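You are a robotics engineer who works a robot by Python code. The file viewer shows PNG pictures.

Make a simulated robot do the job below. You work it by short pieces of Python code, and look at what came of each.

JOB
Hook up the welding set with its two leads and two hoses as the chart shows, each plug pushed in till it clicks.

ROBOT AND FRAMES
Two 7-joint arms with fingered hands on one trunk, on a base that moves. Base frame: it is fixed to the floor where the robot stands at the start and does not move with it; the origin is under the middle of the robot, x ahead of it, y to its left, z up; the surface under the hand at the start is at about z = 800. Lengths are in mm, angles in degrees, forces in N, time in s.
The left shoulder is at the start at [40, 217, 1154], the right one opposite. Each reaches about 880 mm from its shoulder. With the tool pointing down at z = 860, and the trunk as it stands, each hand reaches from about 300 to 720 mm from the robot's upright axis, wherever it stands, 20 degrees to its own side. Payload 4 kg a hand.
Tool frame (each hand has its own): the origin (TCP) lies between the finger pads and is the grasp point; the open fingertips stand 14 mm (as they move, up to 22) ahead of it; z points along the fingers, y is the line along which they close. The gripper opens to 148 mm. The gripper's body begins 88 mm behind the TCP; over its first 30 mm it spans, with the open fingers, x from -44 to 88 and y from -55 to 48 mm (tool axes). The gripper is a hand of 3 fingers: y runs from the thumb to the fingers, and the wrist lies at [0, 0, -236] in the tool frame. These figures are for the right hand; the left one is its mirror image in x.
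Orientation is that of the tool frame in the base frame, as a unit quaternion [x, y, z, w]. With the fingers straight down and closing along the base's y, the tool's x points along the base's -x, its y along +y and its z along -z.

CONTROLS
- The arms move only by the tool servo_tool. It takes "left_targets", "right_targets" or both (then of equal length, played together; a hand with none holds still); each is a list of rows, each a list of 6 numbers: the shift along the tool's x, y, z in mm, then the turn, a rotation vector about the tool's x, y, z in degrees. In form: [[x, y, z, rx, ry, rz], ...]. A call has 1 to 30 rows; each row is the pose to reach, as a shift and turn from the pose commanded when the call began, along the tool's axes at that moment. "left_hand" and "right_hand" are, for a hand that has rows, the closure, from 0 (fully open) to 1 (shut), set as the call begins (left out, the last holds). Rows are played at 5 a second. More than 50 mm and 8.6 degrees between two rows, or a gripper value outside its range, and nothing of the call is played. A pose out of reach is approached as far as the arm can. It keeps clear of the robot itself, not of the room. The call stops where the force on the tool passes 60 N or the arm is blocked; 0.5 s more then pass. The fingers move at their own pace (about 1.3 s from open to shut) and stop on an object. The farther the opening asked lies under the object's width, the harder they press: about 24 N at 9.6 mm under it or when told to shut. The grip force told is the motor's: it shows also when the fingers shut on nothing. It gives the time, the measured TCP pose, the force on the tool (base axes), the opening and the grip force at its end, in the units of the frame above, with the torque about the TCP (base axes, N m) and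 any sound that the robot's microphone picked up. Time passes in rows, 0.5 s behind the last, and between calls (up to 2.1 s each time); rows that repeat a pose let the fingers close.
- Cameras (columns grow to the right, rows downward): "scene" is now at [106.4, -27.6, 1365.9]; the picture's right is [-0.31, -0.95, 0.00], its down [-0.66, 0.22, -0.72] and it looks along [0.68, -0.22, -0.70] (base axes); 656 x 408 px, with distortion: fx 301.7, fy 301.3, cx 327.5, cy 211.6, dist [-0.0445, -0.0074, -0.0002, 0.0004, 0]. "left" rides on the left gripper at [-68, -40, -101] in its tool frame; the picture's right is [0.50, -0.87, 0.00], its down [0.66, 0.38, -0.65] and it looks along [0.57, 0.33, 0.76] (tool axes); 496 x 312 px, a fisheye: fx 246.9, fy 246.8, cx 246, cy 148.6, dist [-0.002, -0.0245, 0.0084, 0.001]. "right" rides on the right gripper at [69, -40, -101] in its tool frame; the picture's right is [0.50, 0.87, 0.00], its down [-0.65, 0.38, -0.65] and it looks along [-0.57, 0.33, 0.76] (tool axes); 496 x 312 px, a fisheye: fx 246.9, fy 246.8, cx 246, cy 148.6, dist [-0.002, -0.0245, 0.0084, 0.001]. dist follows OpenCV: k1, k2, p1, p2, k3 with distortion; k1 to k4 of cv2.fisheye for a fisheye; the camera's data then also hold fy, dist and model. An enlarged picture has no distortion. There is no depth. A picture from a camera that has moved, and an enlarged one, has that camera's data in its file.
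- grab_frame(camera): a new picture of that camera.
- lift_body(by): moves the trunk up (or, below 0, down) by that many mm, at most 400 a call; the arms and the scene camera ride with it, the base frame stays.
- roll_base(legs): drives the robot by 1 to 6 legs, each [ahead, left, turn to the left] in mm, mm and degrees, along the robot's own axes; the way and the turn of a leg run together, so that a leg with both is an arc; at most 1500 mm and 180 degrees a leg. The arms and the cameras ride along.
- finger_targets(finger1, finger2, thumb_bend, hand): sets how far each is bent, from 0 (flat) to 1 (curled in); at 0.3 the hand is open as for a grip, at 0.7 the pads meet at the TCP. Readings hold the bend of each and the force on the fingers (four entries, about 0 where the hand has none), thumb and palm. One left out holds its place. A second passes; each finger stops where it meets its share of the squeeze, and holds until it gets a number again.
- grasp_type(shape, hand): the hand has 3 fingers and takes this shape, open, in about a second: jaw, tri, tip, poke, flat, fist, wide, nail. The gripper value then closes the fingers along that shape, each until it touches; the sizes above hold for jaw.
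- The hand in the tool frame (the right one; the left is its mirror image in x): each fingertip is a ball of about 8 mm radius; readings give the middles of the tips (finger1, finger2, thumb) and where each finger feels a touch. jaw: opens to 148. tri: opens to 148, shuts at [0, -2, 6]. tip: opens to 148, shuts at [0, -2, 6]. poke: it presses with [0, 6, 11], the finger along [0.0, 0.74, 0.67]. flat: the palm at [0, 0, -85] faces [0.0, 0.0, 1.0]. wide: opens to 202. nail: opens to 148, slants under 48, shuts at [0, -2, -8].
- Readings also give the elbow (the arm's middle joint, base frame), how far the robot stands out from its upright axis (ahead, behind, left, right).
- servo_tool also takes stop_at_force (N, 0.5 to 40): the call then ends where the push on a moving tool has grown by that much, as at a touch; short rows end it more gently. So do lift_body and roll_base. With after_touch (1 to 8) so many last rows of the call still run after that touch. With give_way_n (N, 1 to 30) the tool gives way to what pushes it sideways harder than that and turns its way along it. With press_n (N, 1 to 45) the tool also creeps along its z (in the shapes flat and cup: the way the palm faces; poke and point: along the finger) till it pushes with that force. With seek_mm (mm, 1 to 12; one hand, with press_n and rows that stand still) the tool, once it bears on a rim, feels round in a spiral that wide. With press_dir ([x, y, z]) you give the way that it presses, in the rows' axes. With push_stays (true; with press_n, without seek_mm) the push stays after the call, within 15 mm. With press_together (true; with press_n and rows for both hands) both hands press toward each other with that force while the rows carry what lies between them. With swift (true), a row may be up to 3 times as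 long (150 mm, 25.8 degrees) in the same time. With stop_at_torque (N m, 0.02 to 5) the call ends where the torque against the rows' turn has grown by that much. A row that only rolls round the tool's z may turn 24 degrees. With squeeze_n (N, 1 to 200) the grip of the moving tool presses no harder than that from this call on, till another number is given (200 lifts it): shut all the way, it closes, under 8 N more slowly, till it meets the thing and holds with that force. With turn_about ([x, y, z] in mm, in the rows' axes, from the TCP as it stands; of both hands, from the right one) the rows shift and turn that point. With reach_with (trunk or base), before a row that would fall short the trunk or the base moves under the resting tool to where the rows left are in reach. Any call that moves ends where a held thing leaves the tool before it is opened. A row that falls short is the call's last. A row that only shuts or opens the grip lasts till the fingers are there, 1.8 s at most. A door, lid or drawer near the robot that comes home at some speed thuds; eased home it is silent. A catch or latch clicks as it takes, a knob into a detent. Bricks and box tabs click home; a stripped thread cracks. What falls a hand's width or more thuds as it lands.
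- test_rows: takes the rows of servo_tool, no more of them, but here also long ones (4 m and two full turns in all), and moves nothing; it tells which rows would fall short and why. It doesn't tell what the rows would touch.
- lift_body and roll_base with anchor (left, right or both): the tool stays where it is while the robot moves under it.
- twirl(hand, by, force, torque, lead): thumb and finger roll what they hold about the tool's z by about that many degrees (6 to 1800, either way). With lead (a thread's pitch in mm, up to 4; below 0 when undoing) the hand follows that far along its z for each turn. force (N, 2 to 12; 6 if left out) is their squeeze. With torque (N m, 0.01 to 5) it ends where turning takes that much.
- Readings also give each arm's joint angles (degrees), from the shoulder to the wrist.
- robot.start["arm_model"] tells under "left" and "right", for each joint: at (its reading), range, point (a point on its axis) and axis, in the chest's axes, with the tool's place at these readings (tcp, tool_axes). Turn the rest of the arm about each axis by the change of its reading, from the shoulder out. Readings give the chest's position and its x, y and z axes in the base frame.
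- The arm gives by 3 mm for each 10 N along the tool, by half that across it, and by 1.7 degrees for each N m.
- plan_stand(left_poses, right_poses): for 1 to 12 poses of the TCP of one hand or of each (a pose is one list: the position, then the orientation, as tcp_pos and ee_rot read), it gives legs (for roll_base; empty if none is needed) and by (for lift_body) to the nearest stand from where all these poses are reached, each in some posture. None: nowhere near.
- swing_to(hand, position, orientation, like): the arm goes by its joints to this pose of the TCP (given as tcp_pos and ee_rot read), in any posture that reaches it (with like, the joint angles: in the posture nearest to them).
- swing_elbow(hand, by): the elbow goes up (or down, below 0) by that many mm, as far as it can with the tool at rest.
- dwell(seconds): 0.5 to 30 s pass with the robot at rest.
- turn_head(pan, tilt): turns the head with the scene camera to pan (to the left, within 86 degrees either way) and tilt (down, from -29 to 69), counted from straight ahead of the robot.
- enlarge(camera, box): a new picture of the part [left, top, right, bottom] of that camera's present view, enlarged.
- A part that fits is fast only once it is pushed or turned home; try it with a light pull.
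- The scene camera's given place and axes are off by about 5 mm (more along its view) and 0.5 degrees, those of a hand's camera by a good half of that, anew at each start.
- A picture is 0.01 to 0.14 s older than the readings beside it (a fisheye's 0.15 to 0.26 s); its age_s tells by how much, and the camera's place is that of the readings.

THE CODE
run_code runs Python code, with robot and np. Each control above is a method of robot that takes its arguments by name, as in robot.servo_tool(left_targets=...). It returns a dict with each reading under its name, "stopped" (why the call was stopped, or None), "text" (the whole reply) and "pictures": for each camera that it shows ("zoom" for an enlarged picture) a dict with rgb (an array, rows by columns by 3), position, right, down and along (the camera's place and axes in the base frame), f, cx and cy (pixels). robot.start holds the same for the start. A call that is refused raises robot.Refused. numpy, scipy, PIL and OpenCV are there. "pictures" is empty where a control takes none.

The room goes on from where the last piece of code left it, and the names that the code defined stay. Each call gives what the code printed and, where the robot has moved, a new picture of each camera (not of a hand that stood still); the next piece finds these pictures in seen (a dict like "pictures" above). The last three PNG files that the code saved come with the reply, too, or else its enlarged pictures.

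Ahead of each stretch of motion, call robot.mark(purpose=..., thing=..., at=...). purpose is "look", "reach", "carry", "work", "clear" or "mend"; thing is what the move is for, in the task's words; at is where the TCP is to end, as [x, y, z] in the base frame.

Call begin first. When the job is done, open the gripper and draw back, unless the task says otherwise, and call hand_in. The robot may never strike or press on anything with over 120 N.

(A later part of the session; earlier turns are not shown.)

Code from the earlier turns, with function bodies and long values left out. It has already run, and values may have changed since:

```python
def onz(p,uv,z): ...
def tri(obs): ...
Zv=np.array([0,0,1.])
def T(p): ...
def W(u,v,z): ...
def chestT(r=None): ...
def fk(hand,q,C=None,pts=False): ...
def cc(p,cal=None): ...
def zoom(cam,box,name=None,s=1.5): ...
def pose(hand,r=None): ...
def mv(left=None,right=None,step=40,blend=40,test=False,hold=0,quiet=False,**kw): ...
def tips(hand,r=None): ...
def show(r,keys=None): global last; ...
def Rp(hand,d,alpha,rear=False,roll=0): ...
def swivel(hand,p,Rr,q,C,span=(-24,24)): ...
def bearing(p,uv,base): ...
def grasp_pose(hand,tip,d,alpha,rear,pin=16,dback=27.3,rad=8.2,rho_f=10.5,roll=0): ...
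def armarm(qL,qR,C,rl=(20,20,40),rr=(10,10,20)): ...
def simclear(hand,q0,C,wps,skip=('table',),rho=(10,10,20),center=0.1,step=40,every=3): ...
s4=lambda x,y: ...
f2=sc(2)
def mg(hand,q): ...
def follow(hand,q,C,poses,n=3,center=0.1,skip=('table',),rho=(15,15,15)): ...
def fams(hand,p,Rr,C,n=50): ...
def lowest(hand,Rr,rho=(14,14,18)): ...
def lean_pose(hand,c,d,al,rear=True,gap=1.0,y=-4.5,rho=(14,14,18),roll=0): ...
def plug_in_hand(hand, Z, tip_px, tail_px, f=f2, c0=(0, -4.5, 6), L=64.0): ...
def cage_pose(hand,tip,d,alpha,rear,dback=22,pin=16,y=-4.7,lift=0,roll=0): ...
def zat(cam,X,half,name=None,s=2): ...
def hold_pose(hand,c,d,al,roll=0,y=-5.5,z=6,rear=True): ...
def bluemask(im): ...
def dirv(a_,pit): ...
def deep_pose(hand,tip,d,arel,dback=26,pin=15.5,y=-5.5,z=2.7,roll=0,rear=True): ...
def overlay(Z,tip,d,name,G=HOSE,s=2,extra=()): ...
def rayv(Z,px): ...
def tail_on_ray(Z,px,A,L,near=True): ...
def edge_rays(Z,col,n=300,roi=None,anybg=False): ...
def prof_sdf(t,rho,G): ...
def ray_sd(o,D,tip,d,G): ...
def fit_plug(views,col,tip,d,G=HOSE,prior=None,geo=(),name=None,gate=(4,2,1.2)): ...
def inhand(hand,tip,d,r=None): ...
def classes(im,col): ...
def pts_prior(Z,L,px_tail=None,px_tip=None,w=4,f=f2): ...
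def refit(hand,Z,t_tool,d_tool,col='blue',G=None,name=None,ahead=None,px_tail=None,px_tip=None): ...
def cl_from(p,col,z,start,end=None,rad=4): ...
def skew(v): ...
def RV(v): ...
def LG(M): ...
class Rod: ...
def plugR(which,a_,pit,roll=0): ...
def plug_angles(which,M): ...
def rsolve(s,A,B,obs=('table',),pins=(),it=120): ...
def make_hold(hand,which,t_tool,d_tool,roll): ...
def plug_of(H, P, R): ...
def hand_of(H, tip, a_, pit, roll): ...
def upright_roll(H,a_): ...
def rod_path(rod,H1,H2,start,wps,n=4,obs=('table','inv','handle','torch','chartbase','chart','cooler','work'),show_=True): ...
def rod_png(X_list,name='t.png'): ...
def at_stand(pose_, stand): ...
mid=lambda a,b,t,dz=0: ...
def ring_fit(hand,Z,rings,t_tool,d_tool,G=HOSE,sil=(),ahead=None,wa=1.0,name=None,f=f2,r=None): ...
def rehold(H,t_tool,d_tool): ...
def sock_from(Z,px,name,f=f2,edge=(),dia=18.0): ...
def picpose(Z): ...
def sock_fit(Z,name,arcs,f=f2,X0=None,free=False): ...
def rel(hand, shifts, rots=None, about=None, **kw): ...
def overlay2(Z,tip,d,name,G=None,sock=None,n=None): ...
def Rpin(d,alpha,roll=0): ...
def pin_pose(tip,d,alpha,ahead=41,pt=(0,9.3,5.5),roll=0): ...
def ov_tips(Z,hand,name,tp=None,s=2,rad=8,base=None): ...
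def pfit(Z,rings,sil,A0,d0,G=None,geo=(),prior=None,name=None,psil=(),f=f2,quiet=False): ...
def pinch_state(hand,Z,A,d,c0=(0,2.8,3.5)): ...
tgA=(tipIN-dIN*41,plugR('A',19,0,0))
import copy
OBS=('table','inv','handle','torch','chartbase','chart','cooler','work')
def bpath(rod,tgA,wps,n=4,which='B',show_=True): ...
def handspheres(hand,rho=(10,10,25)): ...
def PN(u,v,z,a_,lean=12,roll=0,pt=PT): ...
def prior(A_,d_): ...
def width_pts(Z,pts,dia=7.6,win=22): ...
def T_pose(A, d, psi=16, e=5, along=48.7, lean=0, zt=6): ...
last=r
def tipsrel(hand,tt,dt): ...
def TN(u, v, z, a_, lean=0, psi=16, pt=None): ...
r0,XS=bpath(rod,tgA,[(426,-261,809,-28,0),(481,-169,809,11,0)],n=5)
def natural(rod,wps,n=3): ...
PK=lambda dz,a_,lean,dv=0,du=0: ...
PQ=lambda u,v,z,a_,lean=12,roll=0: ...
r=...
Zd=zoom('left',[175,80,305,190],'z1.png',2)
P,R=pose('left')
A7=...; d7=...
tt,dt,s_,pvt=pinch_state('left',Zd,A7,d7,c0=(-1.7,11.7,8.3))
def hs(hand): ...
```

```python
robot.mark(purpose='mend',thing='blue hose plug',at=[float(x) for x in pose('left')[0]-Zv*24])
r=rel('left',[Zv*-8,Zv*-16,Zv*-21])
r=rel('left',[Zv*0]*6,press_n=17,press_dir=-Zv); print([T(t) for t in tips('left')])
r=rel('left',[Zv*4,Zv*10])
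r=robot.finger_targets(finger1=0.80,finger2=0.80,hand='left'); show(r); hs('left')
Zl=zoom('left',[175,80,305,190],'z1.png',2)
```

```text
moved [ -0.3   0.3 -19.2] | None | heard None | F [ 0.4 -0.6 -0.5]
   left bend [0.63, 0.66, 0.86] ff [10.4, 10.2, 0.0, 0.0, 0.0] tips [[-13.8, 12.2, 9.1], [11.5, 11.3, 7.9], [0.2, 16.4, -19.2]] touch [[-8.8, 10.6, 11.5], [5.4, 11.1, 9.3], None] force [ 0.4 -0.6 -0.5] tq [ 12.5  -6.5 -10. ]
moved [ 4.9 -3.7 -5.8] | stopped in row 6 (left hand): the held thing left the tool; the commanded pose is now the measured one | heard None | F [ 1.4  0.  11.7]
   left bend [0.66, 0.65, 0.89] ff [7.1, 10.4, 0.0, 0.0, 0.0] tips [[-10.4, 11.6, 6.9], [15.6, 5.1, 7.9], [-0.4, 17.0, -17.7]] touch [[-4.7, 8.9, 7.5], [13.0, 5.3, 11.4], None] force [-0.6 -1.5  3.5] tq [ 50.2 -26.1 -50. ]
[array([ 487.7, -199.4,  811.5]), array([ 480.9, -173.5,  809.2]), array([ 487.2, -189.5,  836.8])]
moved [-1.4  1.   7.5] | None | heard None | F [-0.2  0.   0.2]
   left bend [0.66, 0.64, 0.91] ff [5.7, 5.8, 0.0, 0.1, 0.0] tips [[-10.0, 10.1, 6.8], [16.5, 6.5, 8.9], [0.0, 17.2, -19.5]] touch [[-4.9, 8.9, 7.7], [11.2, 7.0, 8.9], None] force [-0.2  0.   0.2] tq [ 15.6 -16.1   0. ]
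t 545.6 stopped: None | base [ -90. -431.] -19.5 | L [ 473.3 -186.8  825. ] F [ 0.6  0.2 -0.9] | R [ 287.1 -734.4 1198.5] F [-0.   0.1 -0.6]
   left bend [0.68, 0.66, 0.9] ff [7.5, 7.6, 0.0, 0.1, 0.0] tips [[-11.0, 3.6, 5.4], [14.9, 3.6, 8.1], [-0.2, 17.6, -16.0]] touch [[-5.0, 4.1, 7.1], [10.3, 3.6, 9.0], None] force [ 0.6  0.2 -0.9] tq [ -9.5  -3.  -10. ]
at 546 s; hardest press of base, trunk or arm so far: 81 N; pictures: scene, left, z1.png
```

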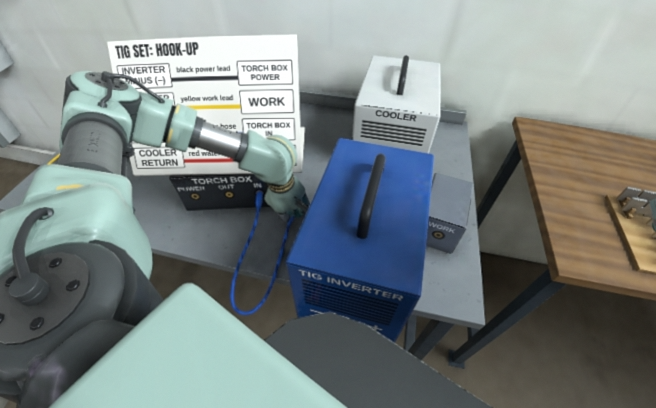

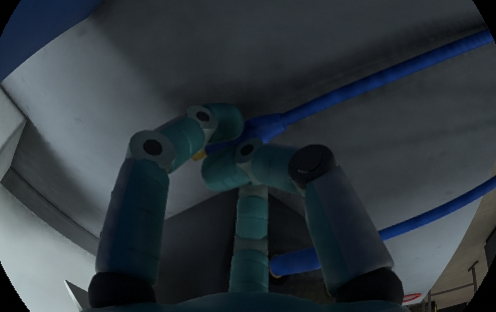

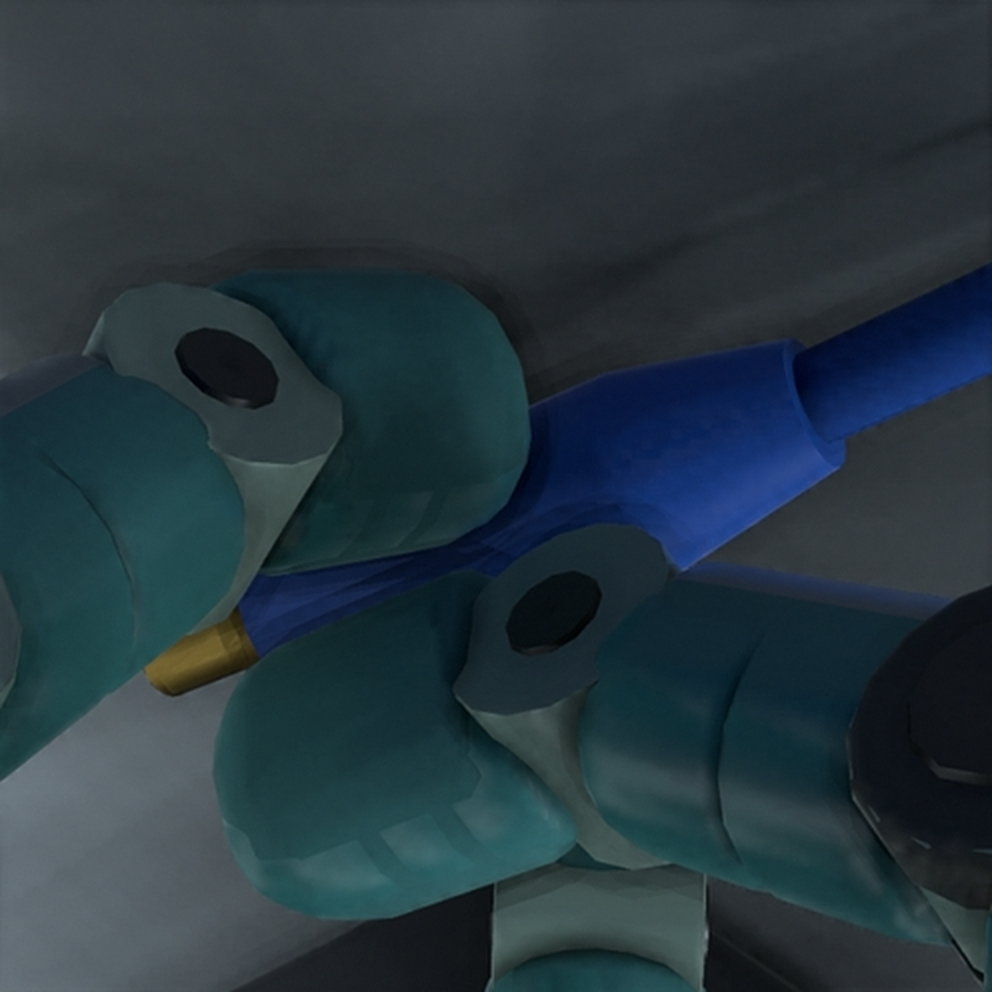

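```python
P,R=pose('left')
A7,d7,g=pfit(Zl,{'tail':[(782,352),(788,395),(810,445),(833,468),(790,340)],'cone':[(608,372)],'face':[(238,605),(248,635),(260,655)],'tip':[(144,668),(155,688),(172,696)]},[(545,402)],P+R.apply([3,40,13]),R.apply([0.02,1,0.12]),psil=[(210,683),(245,671)],name='z3.png')
tt,dt,s_,pvt=pinch_state('left',Zl,A7,d7,c0=(2,3.6,6.7)); tipsrel('left',tt,dt)
```

```text
pfit rms 0.09 tip [ 517.7 -181.9  822.1] az 2.8 pitch 6.5 {}
  in hand: tip [ 4.6 41.4 12.8] a_rel 6.2 yaw 1.2 ahead 38.2 pivot [3.8 3.3 8.7]
   behind tip 38.6 left -14.8 above 3.3
   behind tip 37.8 left 11.1 above 0.6
   behind tip 26.8 left -4.3 above 26.1
at 546 s; hardest press of base, trunk or arm so far: 81 N; pictures: z3.png
```

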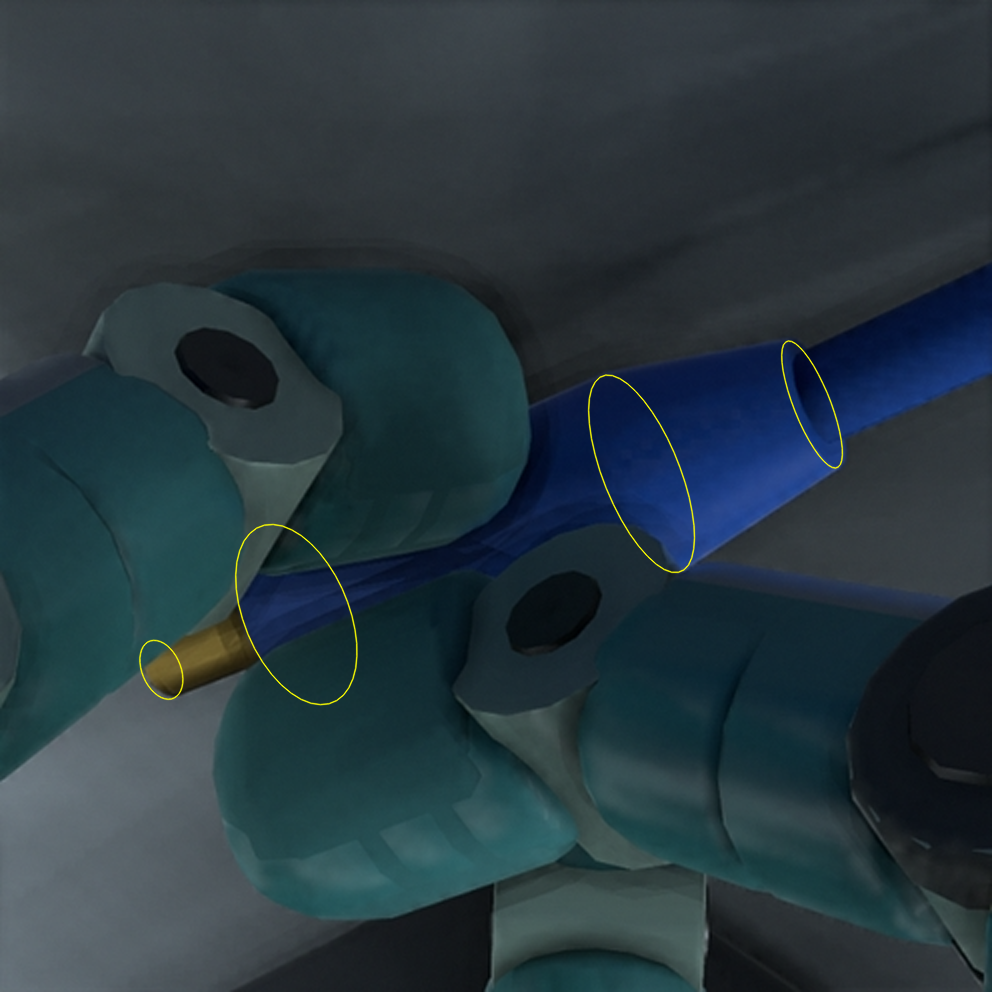

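```python
Z=zoom('scene',[215,200,305,325],'z1.png',2)
C=chestT(last); q0=np.array(last['left_joint angles'])
for lean in (-20,-10,0,10):
    print('lean',lean)
    q1=simclear('left',q0,C,[PN(400,-192,830,-5,lean),PN(300,-200,825,-8,lean),PN(280,-202,795,-8,lean)],rho=(23,23,-1),every=0); print(q1.round(),mg('left',q1))
    M,Pj=fk('left',q1,C,True); print(T(M[:3,3]),'elbow',T(Pj[3]),'wrist',T(Pj[5]))
```

```text
lean -20
worst (6, 'inv', 'cam', 8)
[  79.   65. -121.  116.  107.  -76.   83.] 26.384499241654083
[ 278.4 -201.8  799.3] elbow [ 293.6    4.2 1184.2] wrist [ 358.2 -213.  1020.8]
lean -10
worst (9, 'inv', 'cam', 7)
[  78.   68. -121.  125.   90.  -73.   93.] 19.447387045064247
[ 277.7 -201.7  799. ] elbow [ 277.1   21.8 1185.5] wrist [ 318.2 -207.4 1031.1]
lean 0
worst (12, 'inv', 'cam', 5)
[  74.   71. -121.  132.   72.  -73.  104.] 12.021713597261169
[ 277.1 -201.6  798.5] elbow [ 261.8   35.2 1181.6] wrist [ 277.1 -201.6 1034.2]
lean 10
worst (15, 'inv', 'cam', 5)
[  69.   73. -121.  138.   54.  -76.  116.] 6.245496869990546
[ 276.5 -201.5  797.9] elbow [ 249.    44.1 1172.6] wrist [ 236.  -195.8 1030. ]
at 546 s; hardest press of base, trunk or arm so far: 81 N; pictures: z1.png
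```

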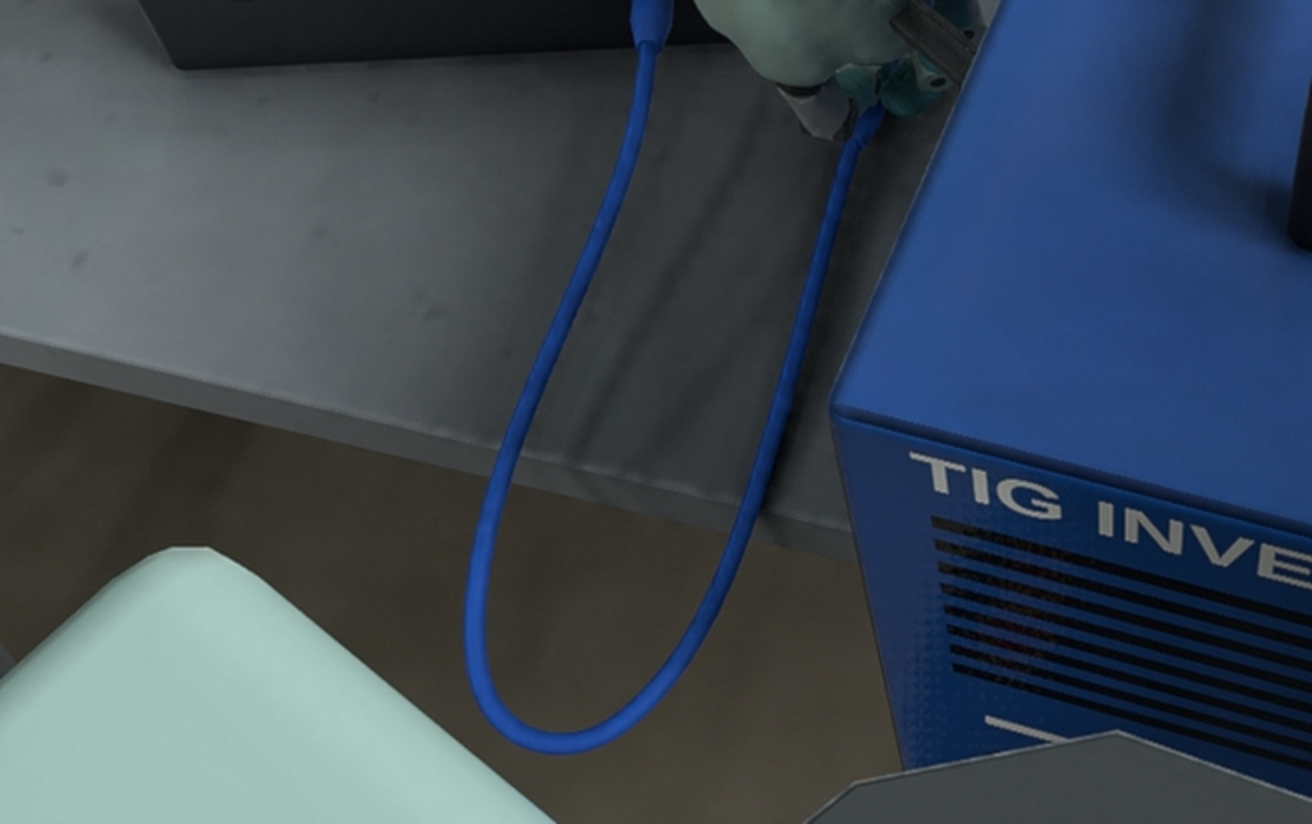

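```python
for px,z in (((820,240),808),((785,400),806),((757,497),805),((728,585),802),((690,660),800)): print(T(onz(Z,f2(*px),z)))
print('edge',T(onz(Z,f2(640,478),801)),T(onz(Z,f2(830,520),801)))
robot.mark(purpose='mend',thing='blue hose',at=[float(x) for x in PN(285,-197,815,-6,0)[0]])
r=rel('left',[Zv*-4,Zv*-7])
r=robot.finger_targets(finger1=0.61,finger2=0.61,hand='left'); show(r)
r=mv(left=[PN(455,-188,822,0,8),PN(380,-193,822,-3,3),PN(286,-196,818,-6,0)],step=35,hold=1,quiet=True); show(r); hs('left')
Zl=zoom('left',[150,50,350,220],'z1.png',2)
Z=zoom('scene',[215,200,305,325],'z2.png',2)
```

```text
[ 411.3 -194.5  808. ]
[ 341.3 -206.4  806. ]
[ 302.  -210.6  805. ]
[ 269.1 -212.3  802. ]
[ 241.  -209.5  800. ]
edge [ 300.  -165.6  801. ] [ 302.1 -237.8  801. ]
moved [ 0.  -2.1 -9. ] | None | heard None | F [ 0.4 -0.4  1.2]
   left bend [0.68, 0.66, 0.88] ff [7.8, 7.9, 0.1, 0.0, 0.0] tips [[-11.0, 3.6, 5.4], [14.9, 3.6, 8.1], [0.9, 16.7, -17.5]] touch [[-4.6, 4.1, 6.8], [9.9, 2.9, 8.2], None] force [ 0.4 -0.4  1.2] tq [ -6.5 -12.5   0. ]
t 547.8 stopped: None | base [ -90. -431.] -19.5 | L [ 473.1 -188.7  815.8] F [ 0.9  0.4 -0.2] | R [ 287.1 -734.4 1198.5] F [-0.1 -0.3  0.1]
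left at [ 280.8 -193.5  822.8] err [-2.2  2.2  1.3] deg 0.3 elbow [ 246.9   47.7 1200.9] q [80.7, 75.1, -123.6, 134.9, 75.9, -74.2, 103.7]
t 549.8 stopped: None | base [ -90. -431.] -19.5 | L [ 280.8 -193.5  822.8] F [-0.1  0.4 -0.3] | R [ 287.2 -734.4 1198.4] F [-0.1 -1.4  0. ]
   left bend [0.61, 0.61, 0.88] ff [0.1, 0.0, 0.0, 0.0, 0.1] tips [[-21.9, 11.9, 4.6], [21.1, 11.9, 6.0], [-0.4, 17.3, -19.1]] touch None force [-0.1  0.4 -0.3] tq [25.6 18.6 40. ]
at 550 s; hardest press of base, trunk or arm so far: 81 N; pictures: scene, left, z1.png, z2.png
```

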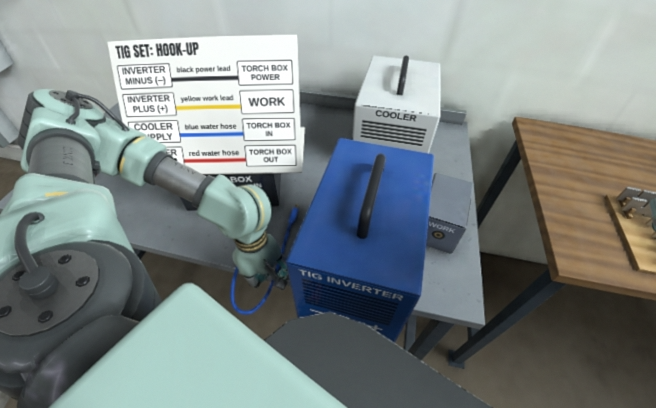

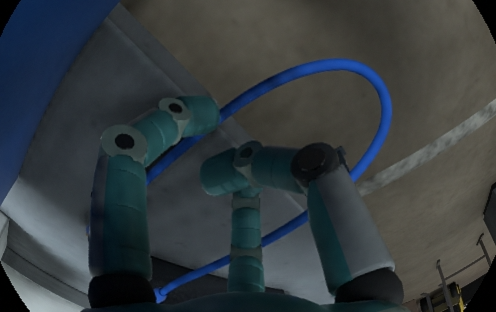

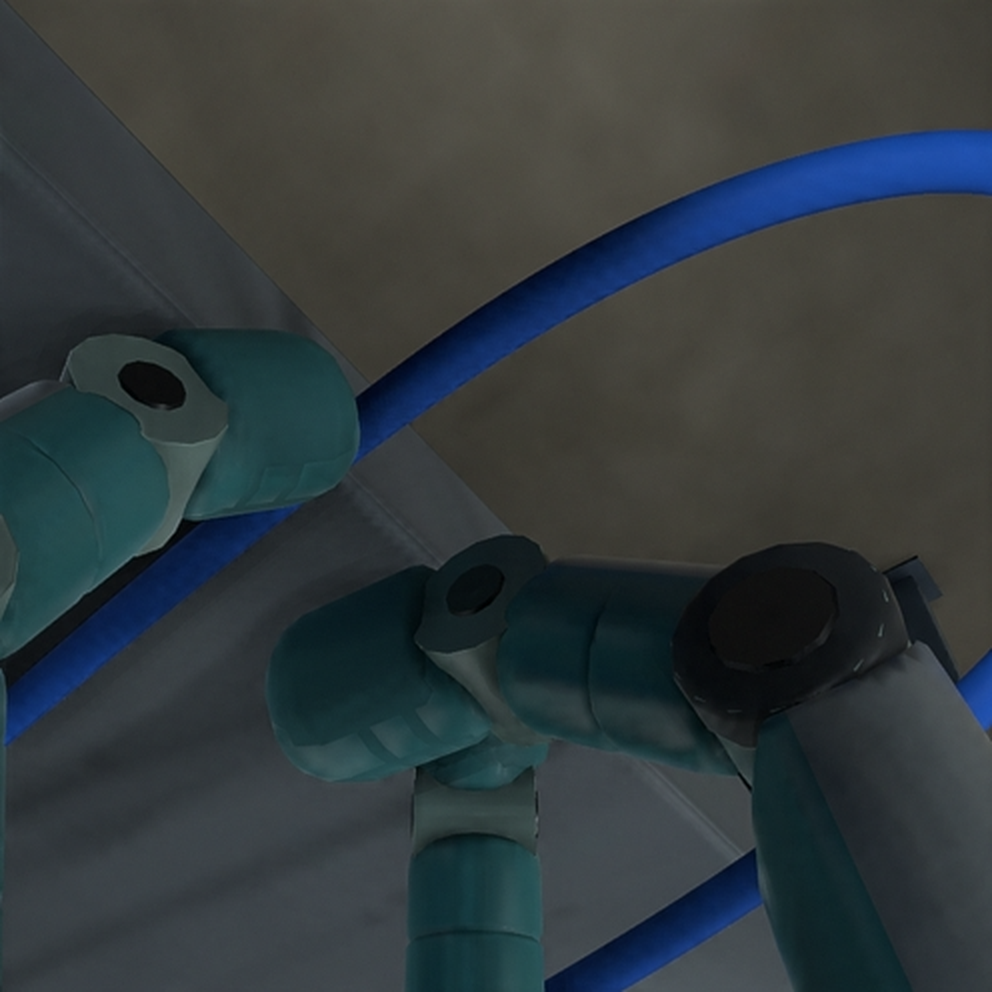

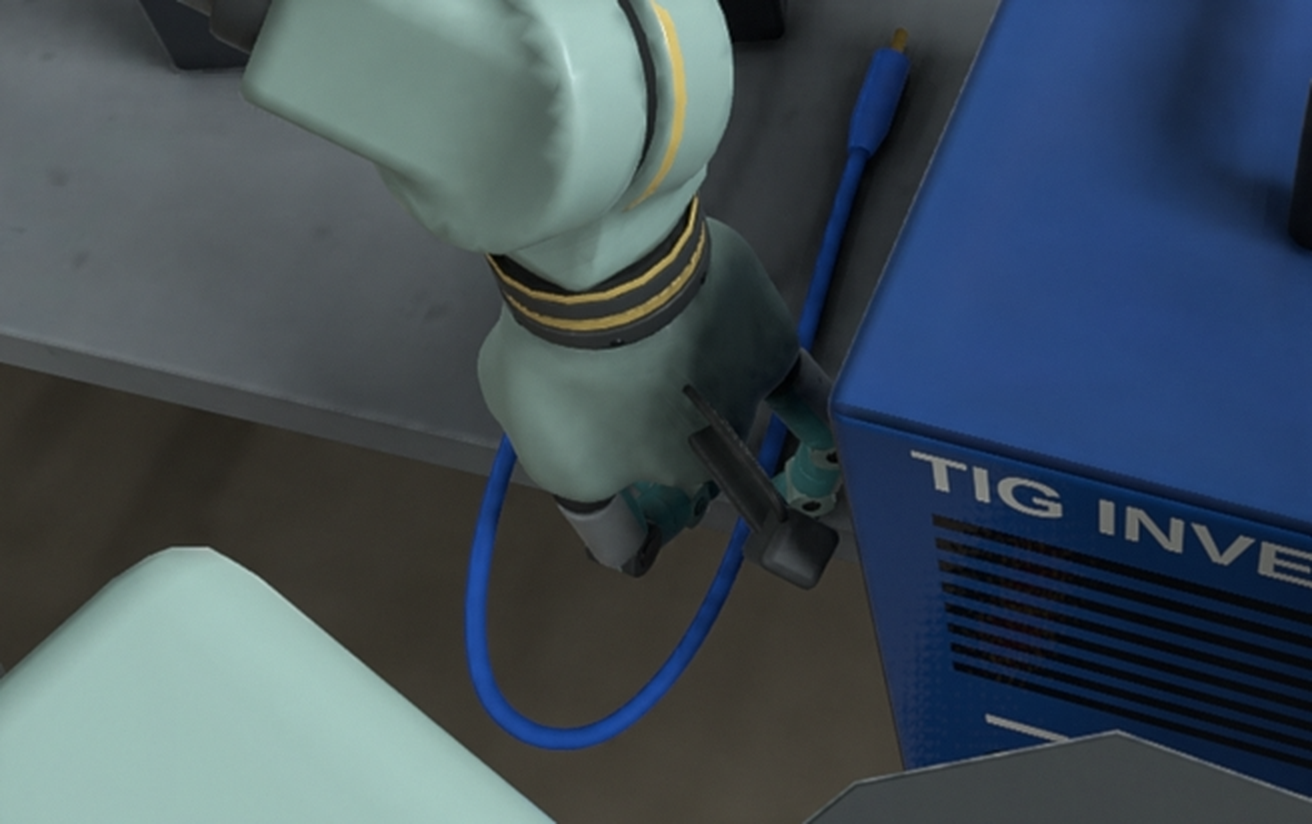

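```python
for px,z in (((100,635),805.5),((270,520),805),((385,405),804.5),((480,335),803.5),((600,265),802.5)): print(T(onz(Zl,f2(*px),z)))
print('edge',T(onz(Zl,f2(5,138),801)),T(onz(Zl,f2(430,555),801)),T(onz(Zl,f2(740,855),801)))
print(width_pts(Zl,[(100,635),(480,335),(600,265)],dia=7.2,win=10))
print([T(t) for t in tips('left')])
print(tri([cc(Zl),cc(Z)],[f2(480,335),f2(735,560)]) if False else '')
```

```text
[ 348.4 -199.2  805.5]
[ 312.3 -200.2  805. ]
[ 287.7 -205.1  804.5]
[ 272.3 -205.7  803.5]
[ 255.6 -204.4  802.5]
edge [ 301.8 -255.6  801. ] [ 300.2 -179.5  801. ] [297.6 -84.5 801. ]
(np.int64(109), np.int64(631)) w 46.6 [ 351. -198.  799.]
(np.int64(489), np.int64(336)) w 52.2 [ 275. -200.  788.]
(np.int64(609), np.int64(265)) w 54.1 [ 257. -198.  785.]
[[ 351.4 -198.5  799.2]
 [ 275.5 -199.9  787.7]
 [ 257.  -197.8  785. ]]
[array([ 290.3, -216.6,  818.3]), array([ 294.8, -173.8,  816.7]), array([ 297.9, -195.7,  841.9])]
at 550 s; hardest press of base, trunk or arm so far: 81 N; pictures: none, as the robot has not moved
```

```python
EY=lambda u,v,z,a_,lean=0,roll=0:PN(u,v,z,a_,lean,roll,pt=(0,4,-4.5))
robot.mark(purpose='reach',thing='blue hose',at=[float(x) for x in EY(275,-203,803,-10)[0]])
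r=mv(left=[EY(275,-203,822,-10),EY(275,-203,803,-10)],step=10,blend=6,hold=1,quiet=True,stop_at_force=4); show(r)
if not r['stopped']:
    r=robot.finger_targets(finger1=0.72,finger2=0.72,hand='left'); show(r); hs('left')
Zl=zoom('left',[150,50,350,220],'z1.png',2)
```

```text
left at [ 269.5 -205.5  801.7] err [-1.6 -3.2  3.2] deg 0.6 elbow [ 265.1   30.3 1185.3] q [76.6, 71.1, -124.0, 133.9, 71.4, -73.0, 104.9]
t 552.0 stopped: stopped in row 6 (left hand): the force on the tool changed by as much as was asked; the commanded pose now lies on the row's line, as far along as the tool got | base [ -90. -431.] -19.5 | L [ 269.5 -205.5  801.7] F [-5.7 -1.1  2.1] | R [ 286.8 -733.1 1198.8] F [ 0.7  0.  -0.5]
at 552 s; hardest press of base, trunk or arm so far: 81 N; pictures: scene, left, z1.png
```

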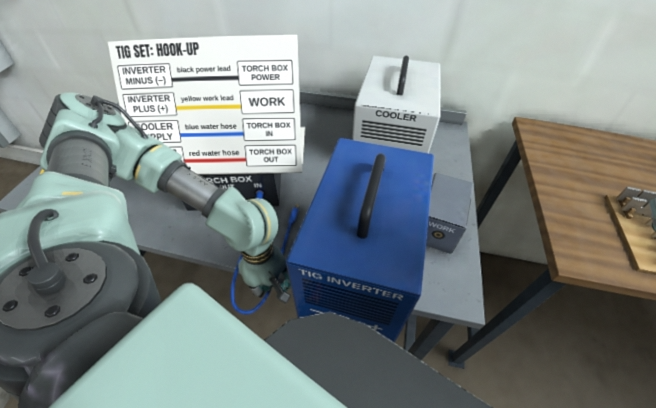

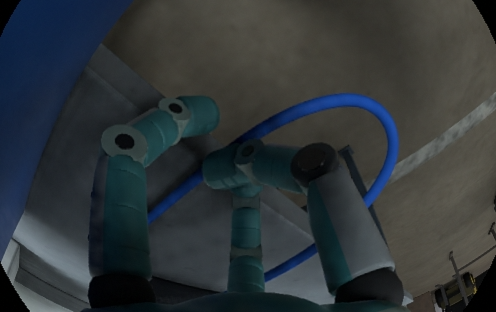

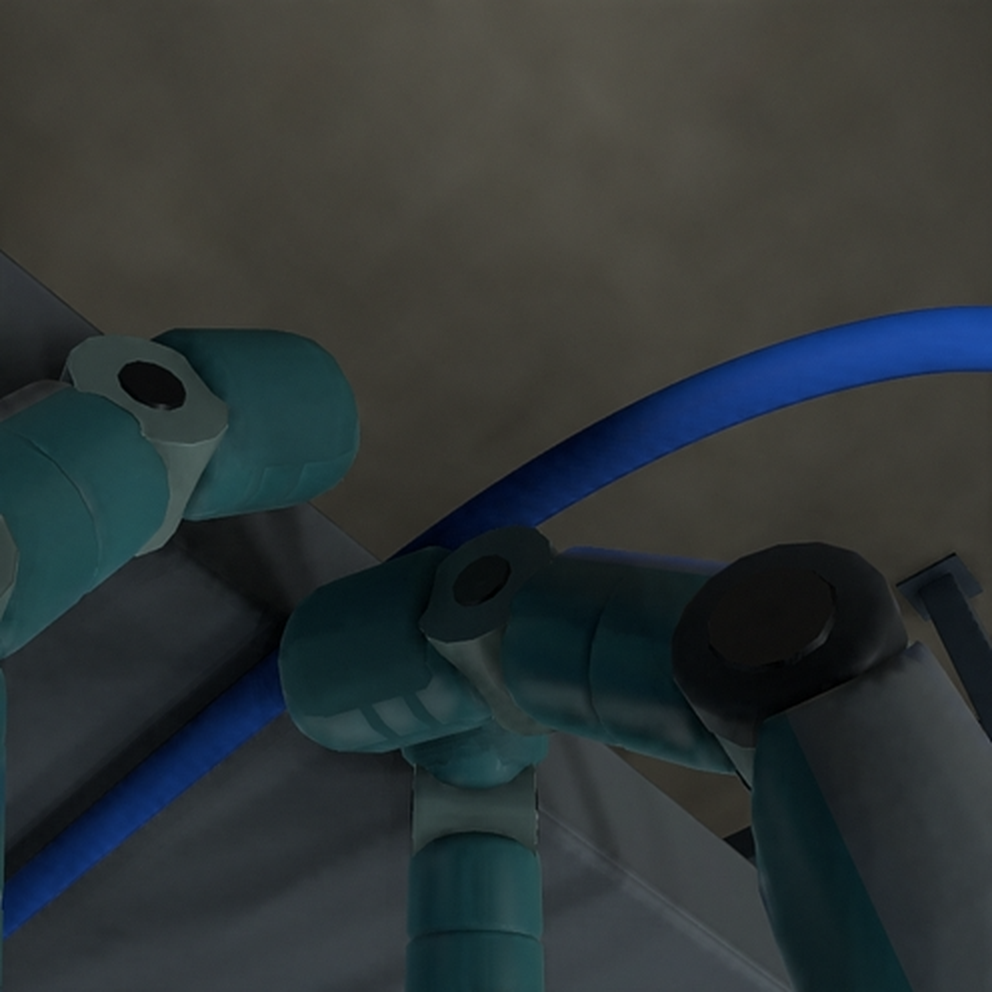

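```python
r=rel('left',[W(-5,1,0),W(-9,2,-2),W(-9,2,-4)])
r=robot.finger_targets(finger1=0.72,finger2=0.72,hand='left'); show(r); hs('left')
Zl=zoom('left',[150,50,350,220],'z1.png',2)
```

```text
moved [-7.   4.5 -5. ] | None | heard None | F [0.8 0.6 0.3]
   left bend [0.61, 0.61, 0.87] ff [0.0, 0.0, 0.1, 0.0, 0.0] tips [[-21.9, 11.9, 4.6], [22.3, 10.6, 6.5], [0.4, 17.0, -21.7]] touch None force [0.8 0.6 0.3] tq [ -3.5 -22.1 -10. ]
t 554.6 stopped: None | base [ -90. -431.] -19.5 | L [ 262.8 -200.7  796.3] F [-0.1  0.4  0.4] | R [ 286.  -733.7 1197.7] F [ 0.3 -0.  -0.2]
   left bend [0.71, 0.71, 0.88] ff [0.0, 0.1, 0.0, 0.1, 0.0] tips [[-7.5, 3.6, 4.5], [5.7, 2.2, 5.4], [-0.1, 16.0, -17.2]] touch None force [-0.1  0.4  0.4] tq [-3.   9.5 10. ]
at 555 s; hardest press of base, trunk or arm so far: 81 N; pictures: scene, left, z1.png
```

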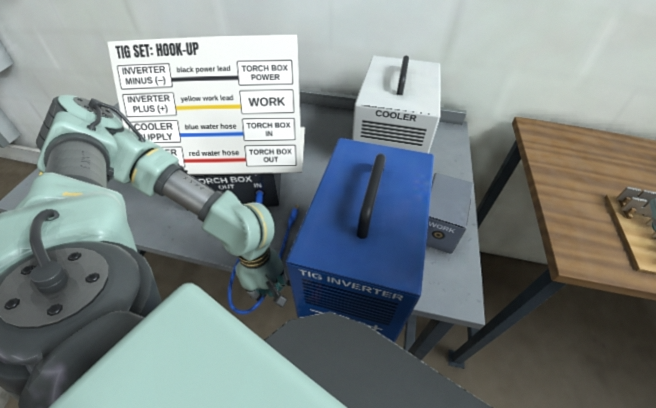

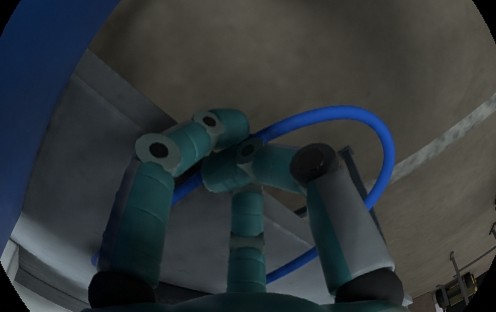

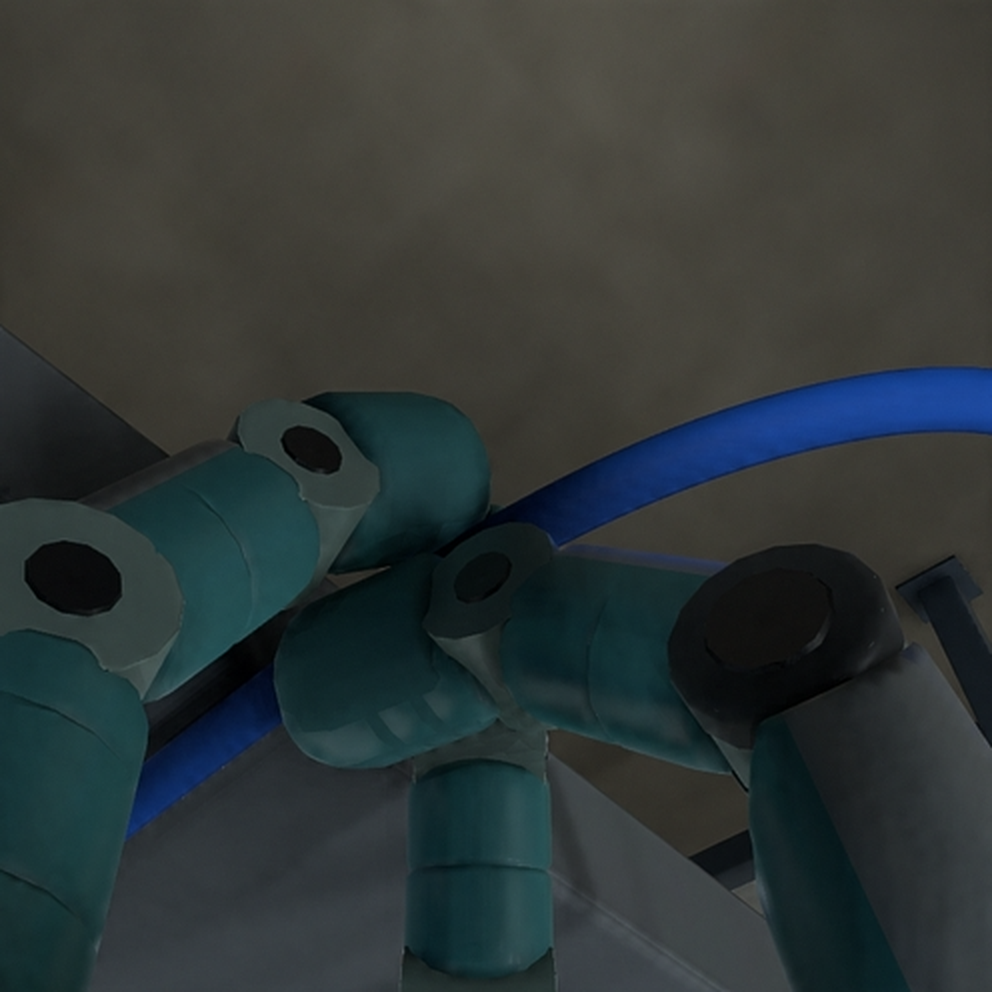

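```python
robot.mark(purpose='reach',thing='blue hose plug',at=[float(x) for x in EY(475,-198,826,-5,10)[0]])
r=mv(left=[EY(268,-201,826,-8,0),EY(330,-200,826,-4,3),EY(475,-198,826,-5,10)],step=25,blend=15,hold=1,quiet=True); show(r); hs('left')
Zl=zoom('left',[120,60,340,240],'z1.png',2)
Z=zoom('scene',[225,165,335,325],'z2.png',2)
```

```text
left at [ 473.2 -199.1  821.2] err [ 1.3 -1.4  0.3] deg 0.1 elbow [ 292.8    4.2 1203.4] q [83.2, 65.3, -116.0, 104.8, 84.5, -64.4, 81.8]
t 557.5 stopped: None | base [ -90. -431.] -19.5 | L [ 473.2 -199.1  821.2] F [-0.8 -0.   0.1] | R [ 285.7 -733.4 1197.8] F [ 0.2 -0.6  0.1]
   left bend [0.7, 0.71, 0.89] ff [0.0, 0.1, 0.0, 0.0, 0.0] tips [[-7.7, 2.8, 5.8], [6.6, 0.4, 4.7], [-0.5, 16.9, -21.3]] touch None force [-0.8 -0.   0.1] tq [ 15.6 -16.1  30. ]
at 558 s; hardest press of base, trunk or arm so far: 81 N; pictures: scene, left, z1.png, z2.png
```

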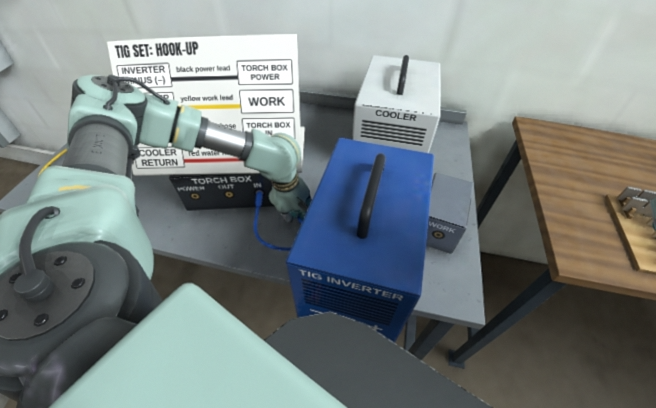

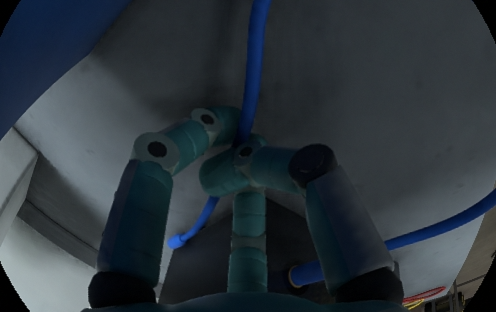

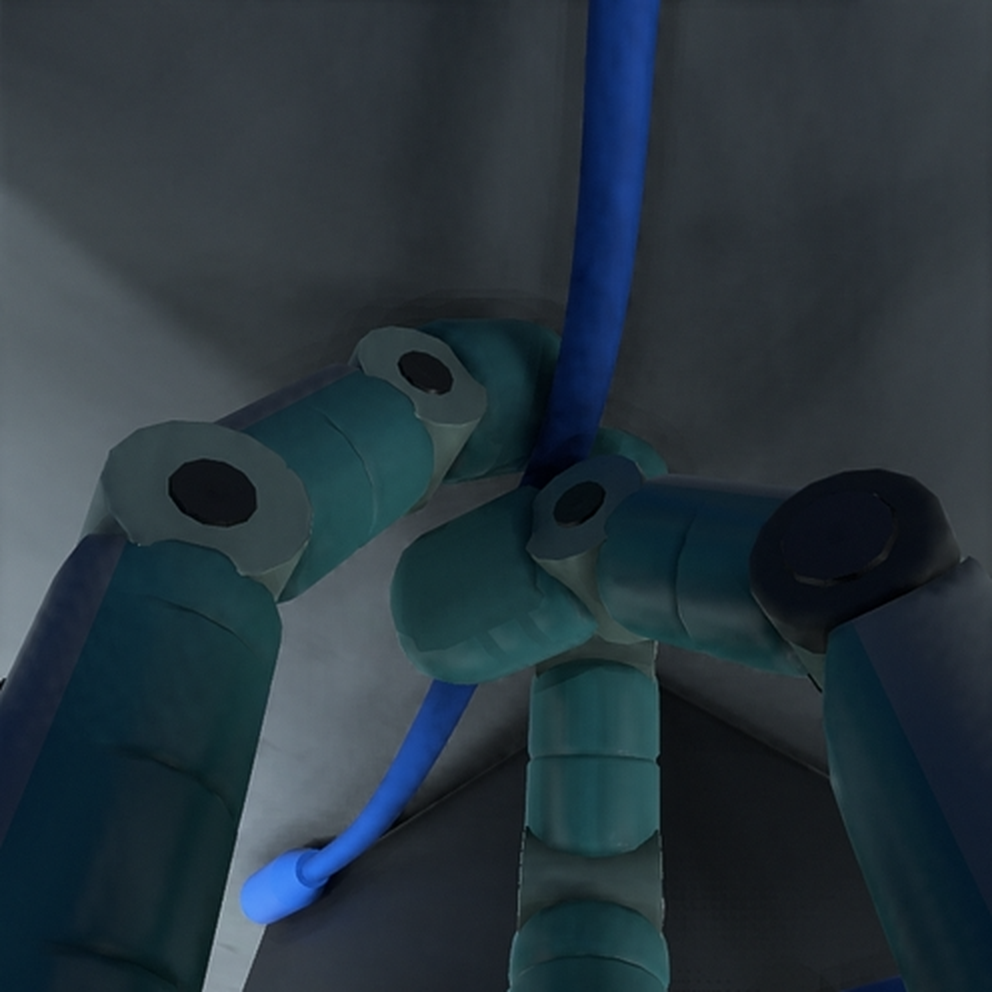

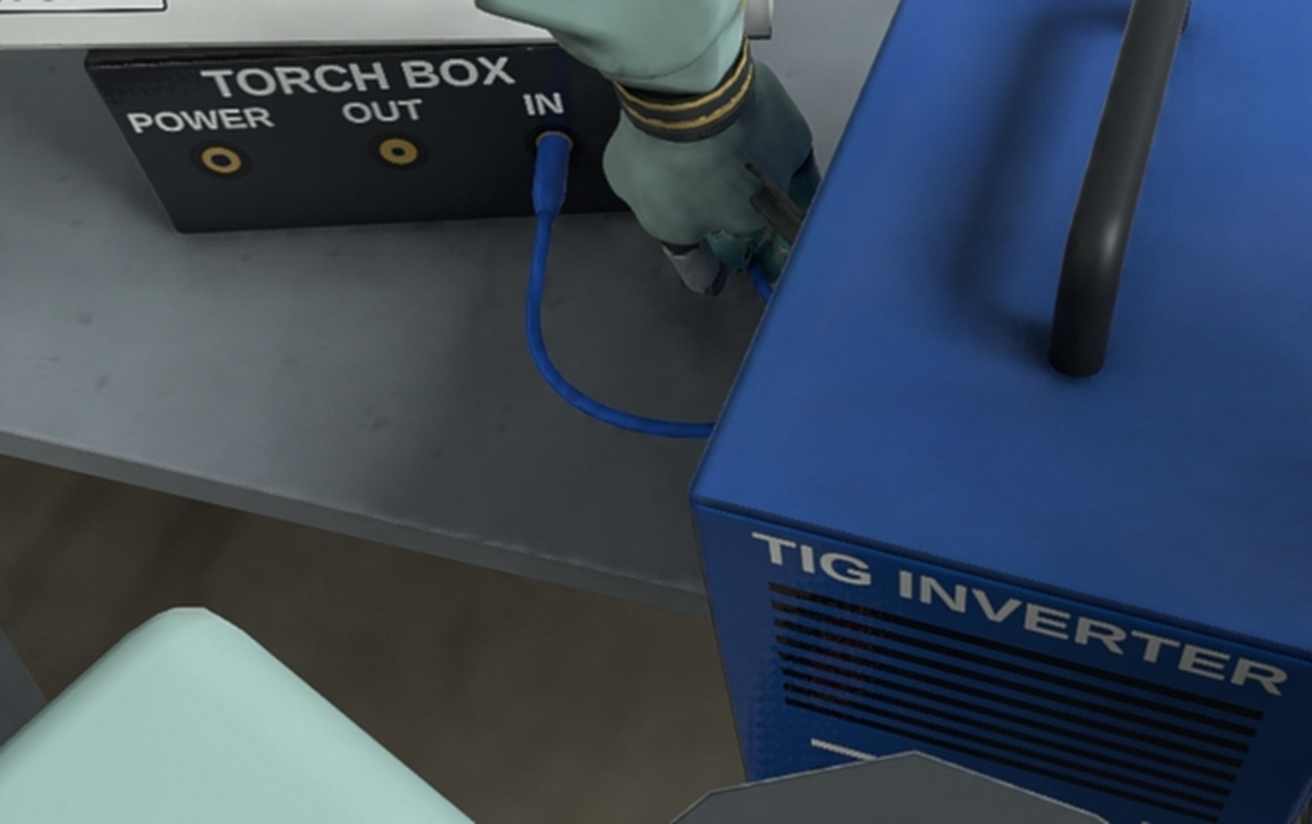

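```python
print('plug rear',T(onz(Zl,f2(312,868),808)),'cable',T(onz(Zl,f2(400,790),806)))
def pinpath(rod,i,wps,n=3,prev=None):
    rod=copy.deepcopy(rod); prev=np.array(wps[0],float); out=[]
    for w in wps[1:]:
        w=np.array(w,float)
        for t in np.arange(1,n+1)/n:
            E,wr,cont,X=rod.solve(tgA,None,obs=OBS,pins=[(i,prev*(1-t)+w*t,1.0)])
        d=X[i+1]-X[i-1]; d/=np.linalg.norm(d); f_=w-X[i]
        print(w,'az %.0f pitch %.0f'%(np.degrees(np.arctan2(d[1],d[0])),np.degrees(np.arcsin(d[2]))),'axial %.2f normal %.2f'%(f_@d,np.linalg.norm(f_-d*(f_@d))),'tip',X[-1].round(),sorted({c[0] for c in cont})); prev=w; out.append(X)
    return rod,out
X=r0.fk()[0]; print(X[13:16].round())
ra,XA=pinpath(r0,14,[X[14],(330,-200,826),(400,-199,826),(475,-198,826)])
rb,XB=pinpath(ra,14,[(475,-198,826),(430,-205,880),(420,-210,960),(440,-225,1030),(490,-245,1070),(540,-265,1100)])
rod_png([XA[-1]]+XB,'t.png')
```

```text
plug rear [653.5 -86.5 808. ] cable [ 594.5 -111.7  806. ]
[[ 246. -206.  800.]
 [ 273. -207.  803.]
 [ 300. -204.  805.]]
[ 330. -200.  826.] az 34 pitch -1 axial 1.20 normal 0.26 tip [ 563. -126.  801.] ['table', 'torch']
[ 400. -199.  826.] az 94 pitch 3 axial 1.51 normal 1.77 tip [ 550. -129.  801.] ['table', 'torch']
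[ 475. -198.  826.] az 112 pitch -1 axial 0.43 normal 0.67 tip [355.  22. 804.] ['table', 'torch']
[ 430. -205.  880.] az 101 pitch -16 axial 0.50 normal 0.65 tip [353.  22. 803.] ['table', 'torch']
[ 420. -210.  960.] az 73 pitch -39 axial 0.18 normal 0.48 tip [448. -14. 803.] ['table', 'torch']
[ 440. -225. 1030.] az 7 pitch -52 axial -0.25 normal 0.67 tip [ 549. -198.  804.] ['table', 'torch']
[ 490. -245. 1070.] az -25 pitch -43 axial -0.28 normal 1.32 tip [ 594. -290.  844.] ['torch']
[ 540. -265. 1100.] az -37 pitch -21 axial 0.63 normal 2.34 tip [ 675. -363.  913.] ['torch']
at 558 s; hardest press of base, trunk or arm so far: 81 N; pictures: t.png
```

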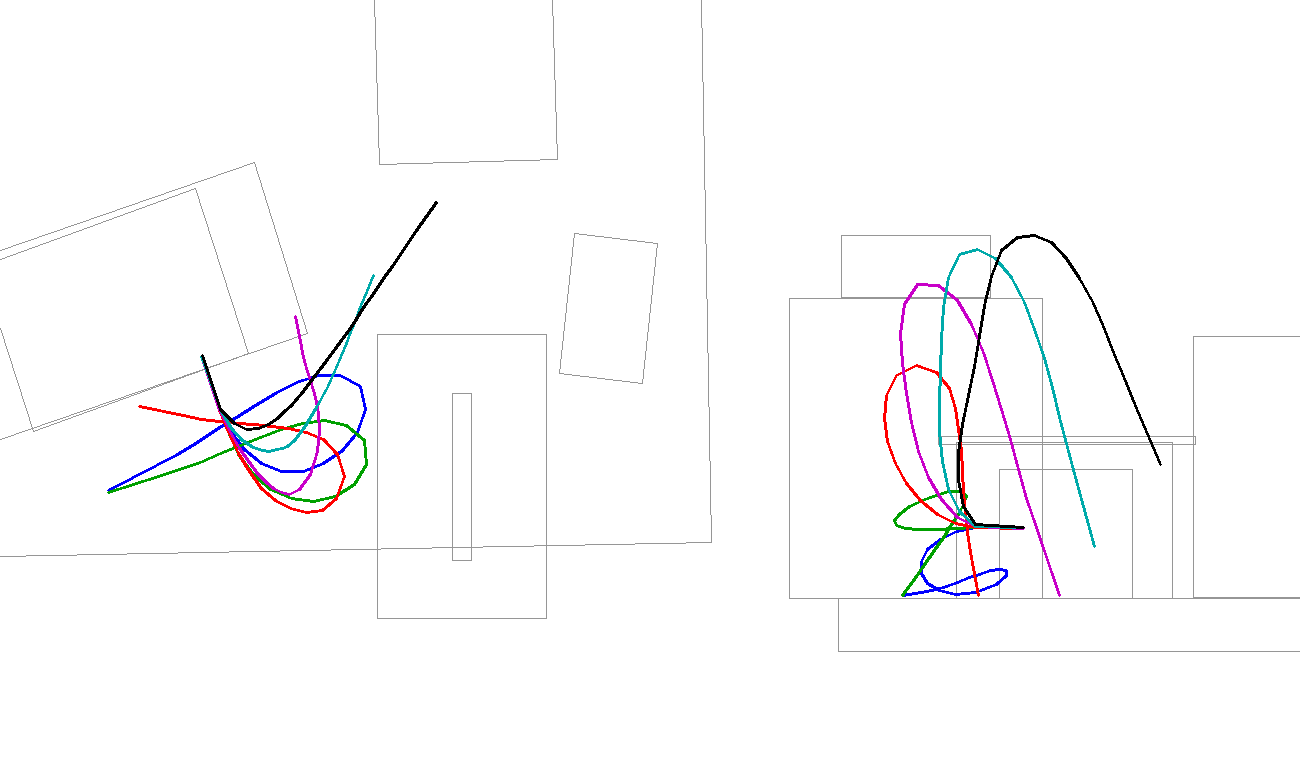

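```python
C=chestT(last); q0=np.array(last['left_joint angles'])
seg1=[EY(440,-195,880,2,0),EY(425,-195,965,5,-8),EY(435,-205,1040,-2,-10),EY(450,-245,1075,-15,-8),EY(510,-262,1095,-30,0)]
seg2=[EY(570,-320,1105,-42,15),EY(630,-400,1100,-50,25),EY(672,-470,1090,-54,30)]
q1=simclear('left',q0,C,seg1+seg2,rho=(8,8,-1),every=2)
```

```text
0 tcp [ 460. -197.  840.] err 0 q [  86.   66. -116.  106.   91.  -69.   83.] mg 31 elb [ 295.    8. 1209.] [(12, 'inv', 'cam'), (22, 'torch', 'finger')]
2 tcp [ 430. -195.  910.] err 0 q [  97.   68. -117.  108.  114.  -85.   87.] mg 30 elb [ 288.   17. 1241.] [(10, 'inv', 'cam'), (45, 'chart', 'finger')]
4 tcp [ 424. -199.  986.] err 0 q [ 108.   67. -117.  107.  132. -100.   89.] mg 30 elb [ 286.   16. 1272.] [(37, 'inv', 'cam'), (82, 'chart', 'finger')]
6 tcp [ 438. -224. 1054.] err 0 q [ 115.   62. -115.  103.  143. -110.   85.] mg 21 elb [ 302.  -10. 1307.] [(36, 'inv', 'finger'), (94, 'handle', 'cam')]
8 tcp [ 478. -252. 1081.] err 0 q [ 114.   56. -110.   97.  142. -112.   71.] mg 22 elb [ 320.  -38. 1316.] [(33, 'inv', 'finger'), (79, 'handle', 'finger')]
10 tcp [ 531. -283. 1094.] err 0 q [ 109.   54. -102.   91.  133. -106.   55.] mg 31 elb [ 333.  -54. 1306.] [(29, 'inv', 'finger'), (79, 'handle', 'finger')]
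12 tcp [ 581. -336. 1098.] err 0 q [102.  50. -94.  85. 123. -96.  41.] mg 41 elb [ 350.  -79. 1288.] [(58, 'inv', 'finger'), (81, 'handle', 'cam')]
14 tcp [ 627. -398. 1094.] err 0 q [ 97.  42. -88.  74. 117. -87.  28.] mg 47 elb [ 371. -125. 1270.] [(74, 'handle', 'cam'), (82, 'inv', 'thumb')]
16 tcp [ 663. -456. 1086.] err 0 q [ 93.  33. -85.  60. 115. -81.  17.] mg 49 elb [ 386. -183. 1256.] [(70, 'cooler', 'finger'), (92, 'handle', 'cam')]
17 tcp [ 671. -469. 1084.] err 0 q [ 93.  31. -84.  56. 115. -80.  14.] mg 49 elb [ 388. -198. 1253.] [(65, 'cooler', 'finger'), (94, 'inv', 'cam')]
worst (10, 'inv', 'cam', 1)
at 558 s; hardest press of base, trunk or arm so far: 81 N; pictures: none, as the robot has not moved
```

```python
robot.mark(purpose='carry',thing='blue hose',at=[float(x) for x in seg2[-1][0]])
r=mv(left=seg1,step=28,blend=40,quiet=True); show(r); hs('left')
Zl=zoom('left',[100,20,400,300],'z1.png',2)
Z=zoom('scene',[235,70,395,260],'z2.png',2)
```

```text
left at [ 505.2 -261.  1091.6] err [-1.4 -1.   1.1] deg 0.2 elbow [ 322.9  -45.3 1314.8] q [111.4, 55.6, -105.1, 94.0, 138.3, -112.1, 63.5]
t 560.9 stopped: None | base [ -90. -431.] -19.5 | L [ 505.2 -261.  1091.6] F [-0.3  0.7 -1.7] | R [ 285.9 -733.5 1197.8] F [-0.4  0.2 -0.4]
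   left bend [0.7, 0.72, 0.87] ff [0.0, 0.1, 0.0, 0.0, 0.0] tips [[-7.5, 3.2, 5.4], [5.2, 1.9, 4.6], [-0.5, 16.9, -21.3]] touch None force [-0.3  0.7 -1.7] tq [  0.   0. -70.]
at 564 s; hardest press of base, trunk or arm so far: 81 N; pictures: scene, left, z1.png, z2.png
```

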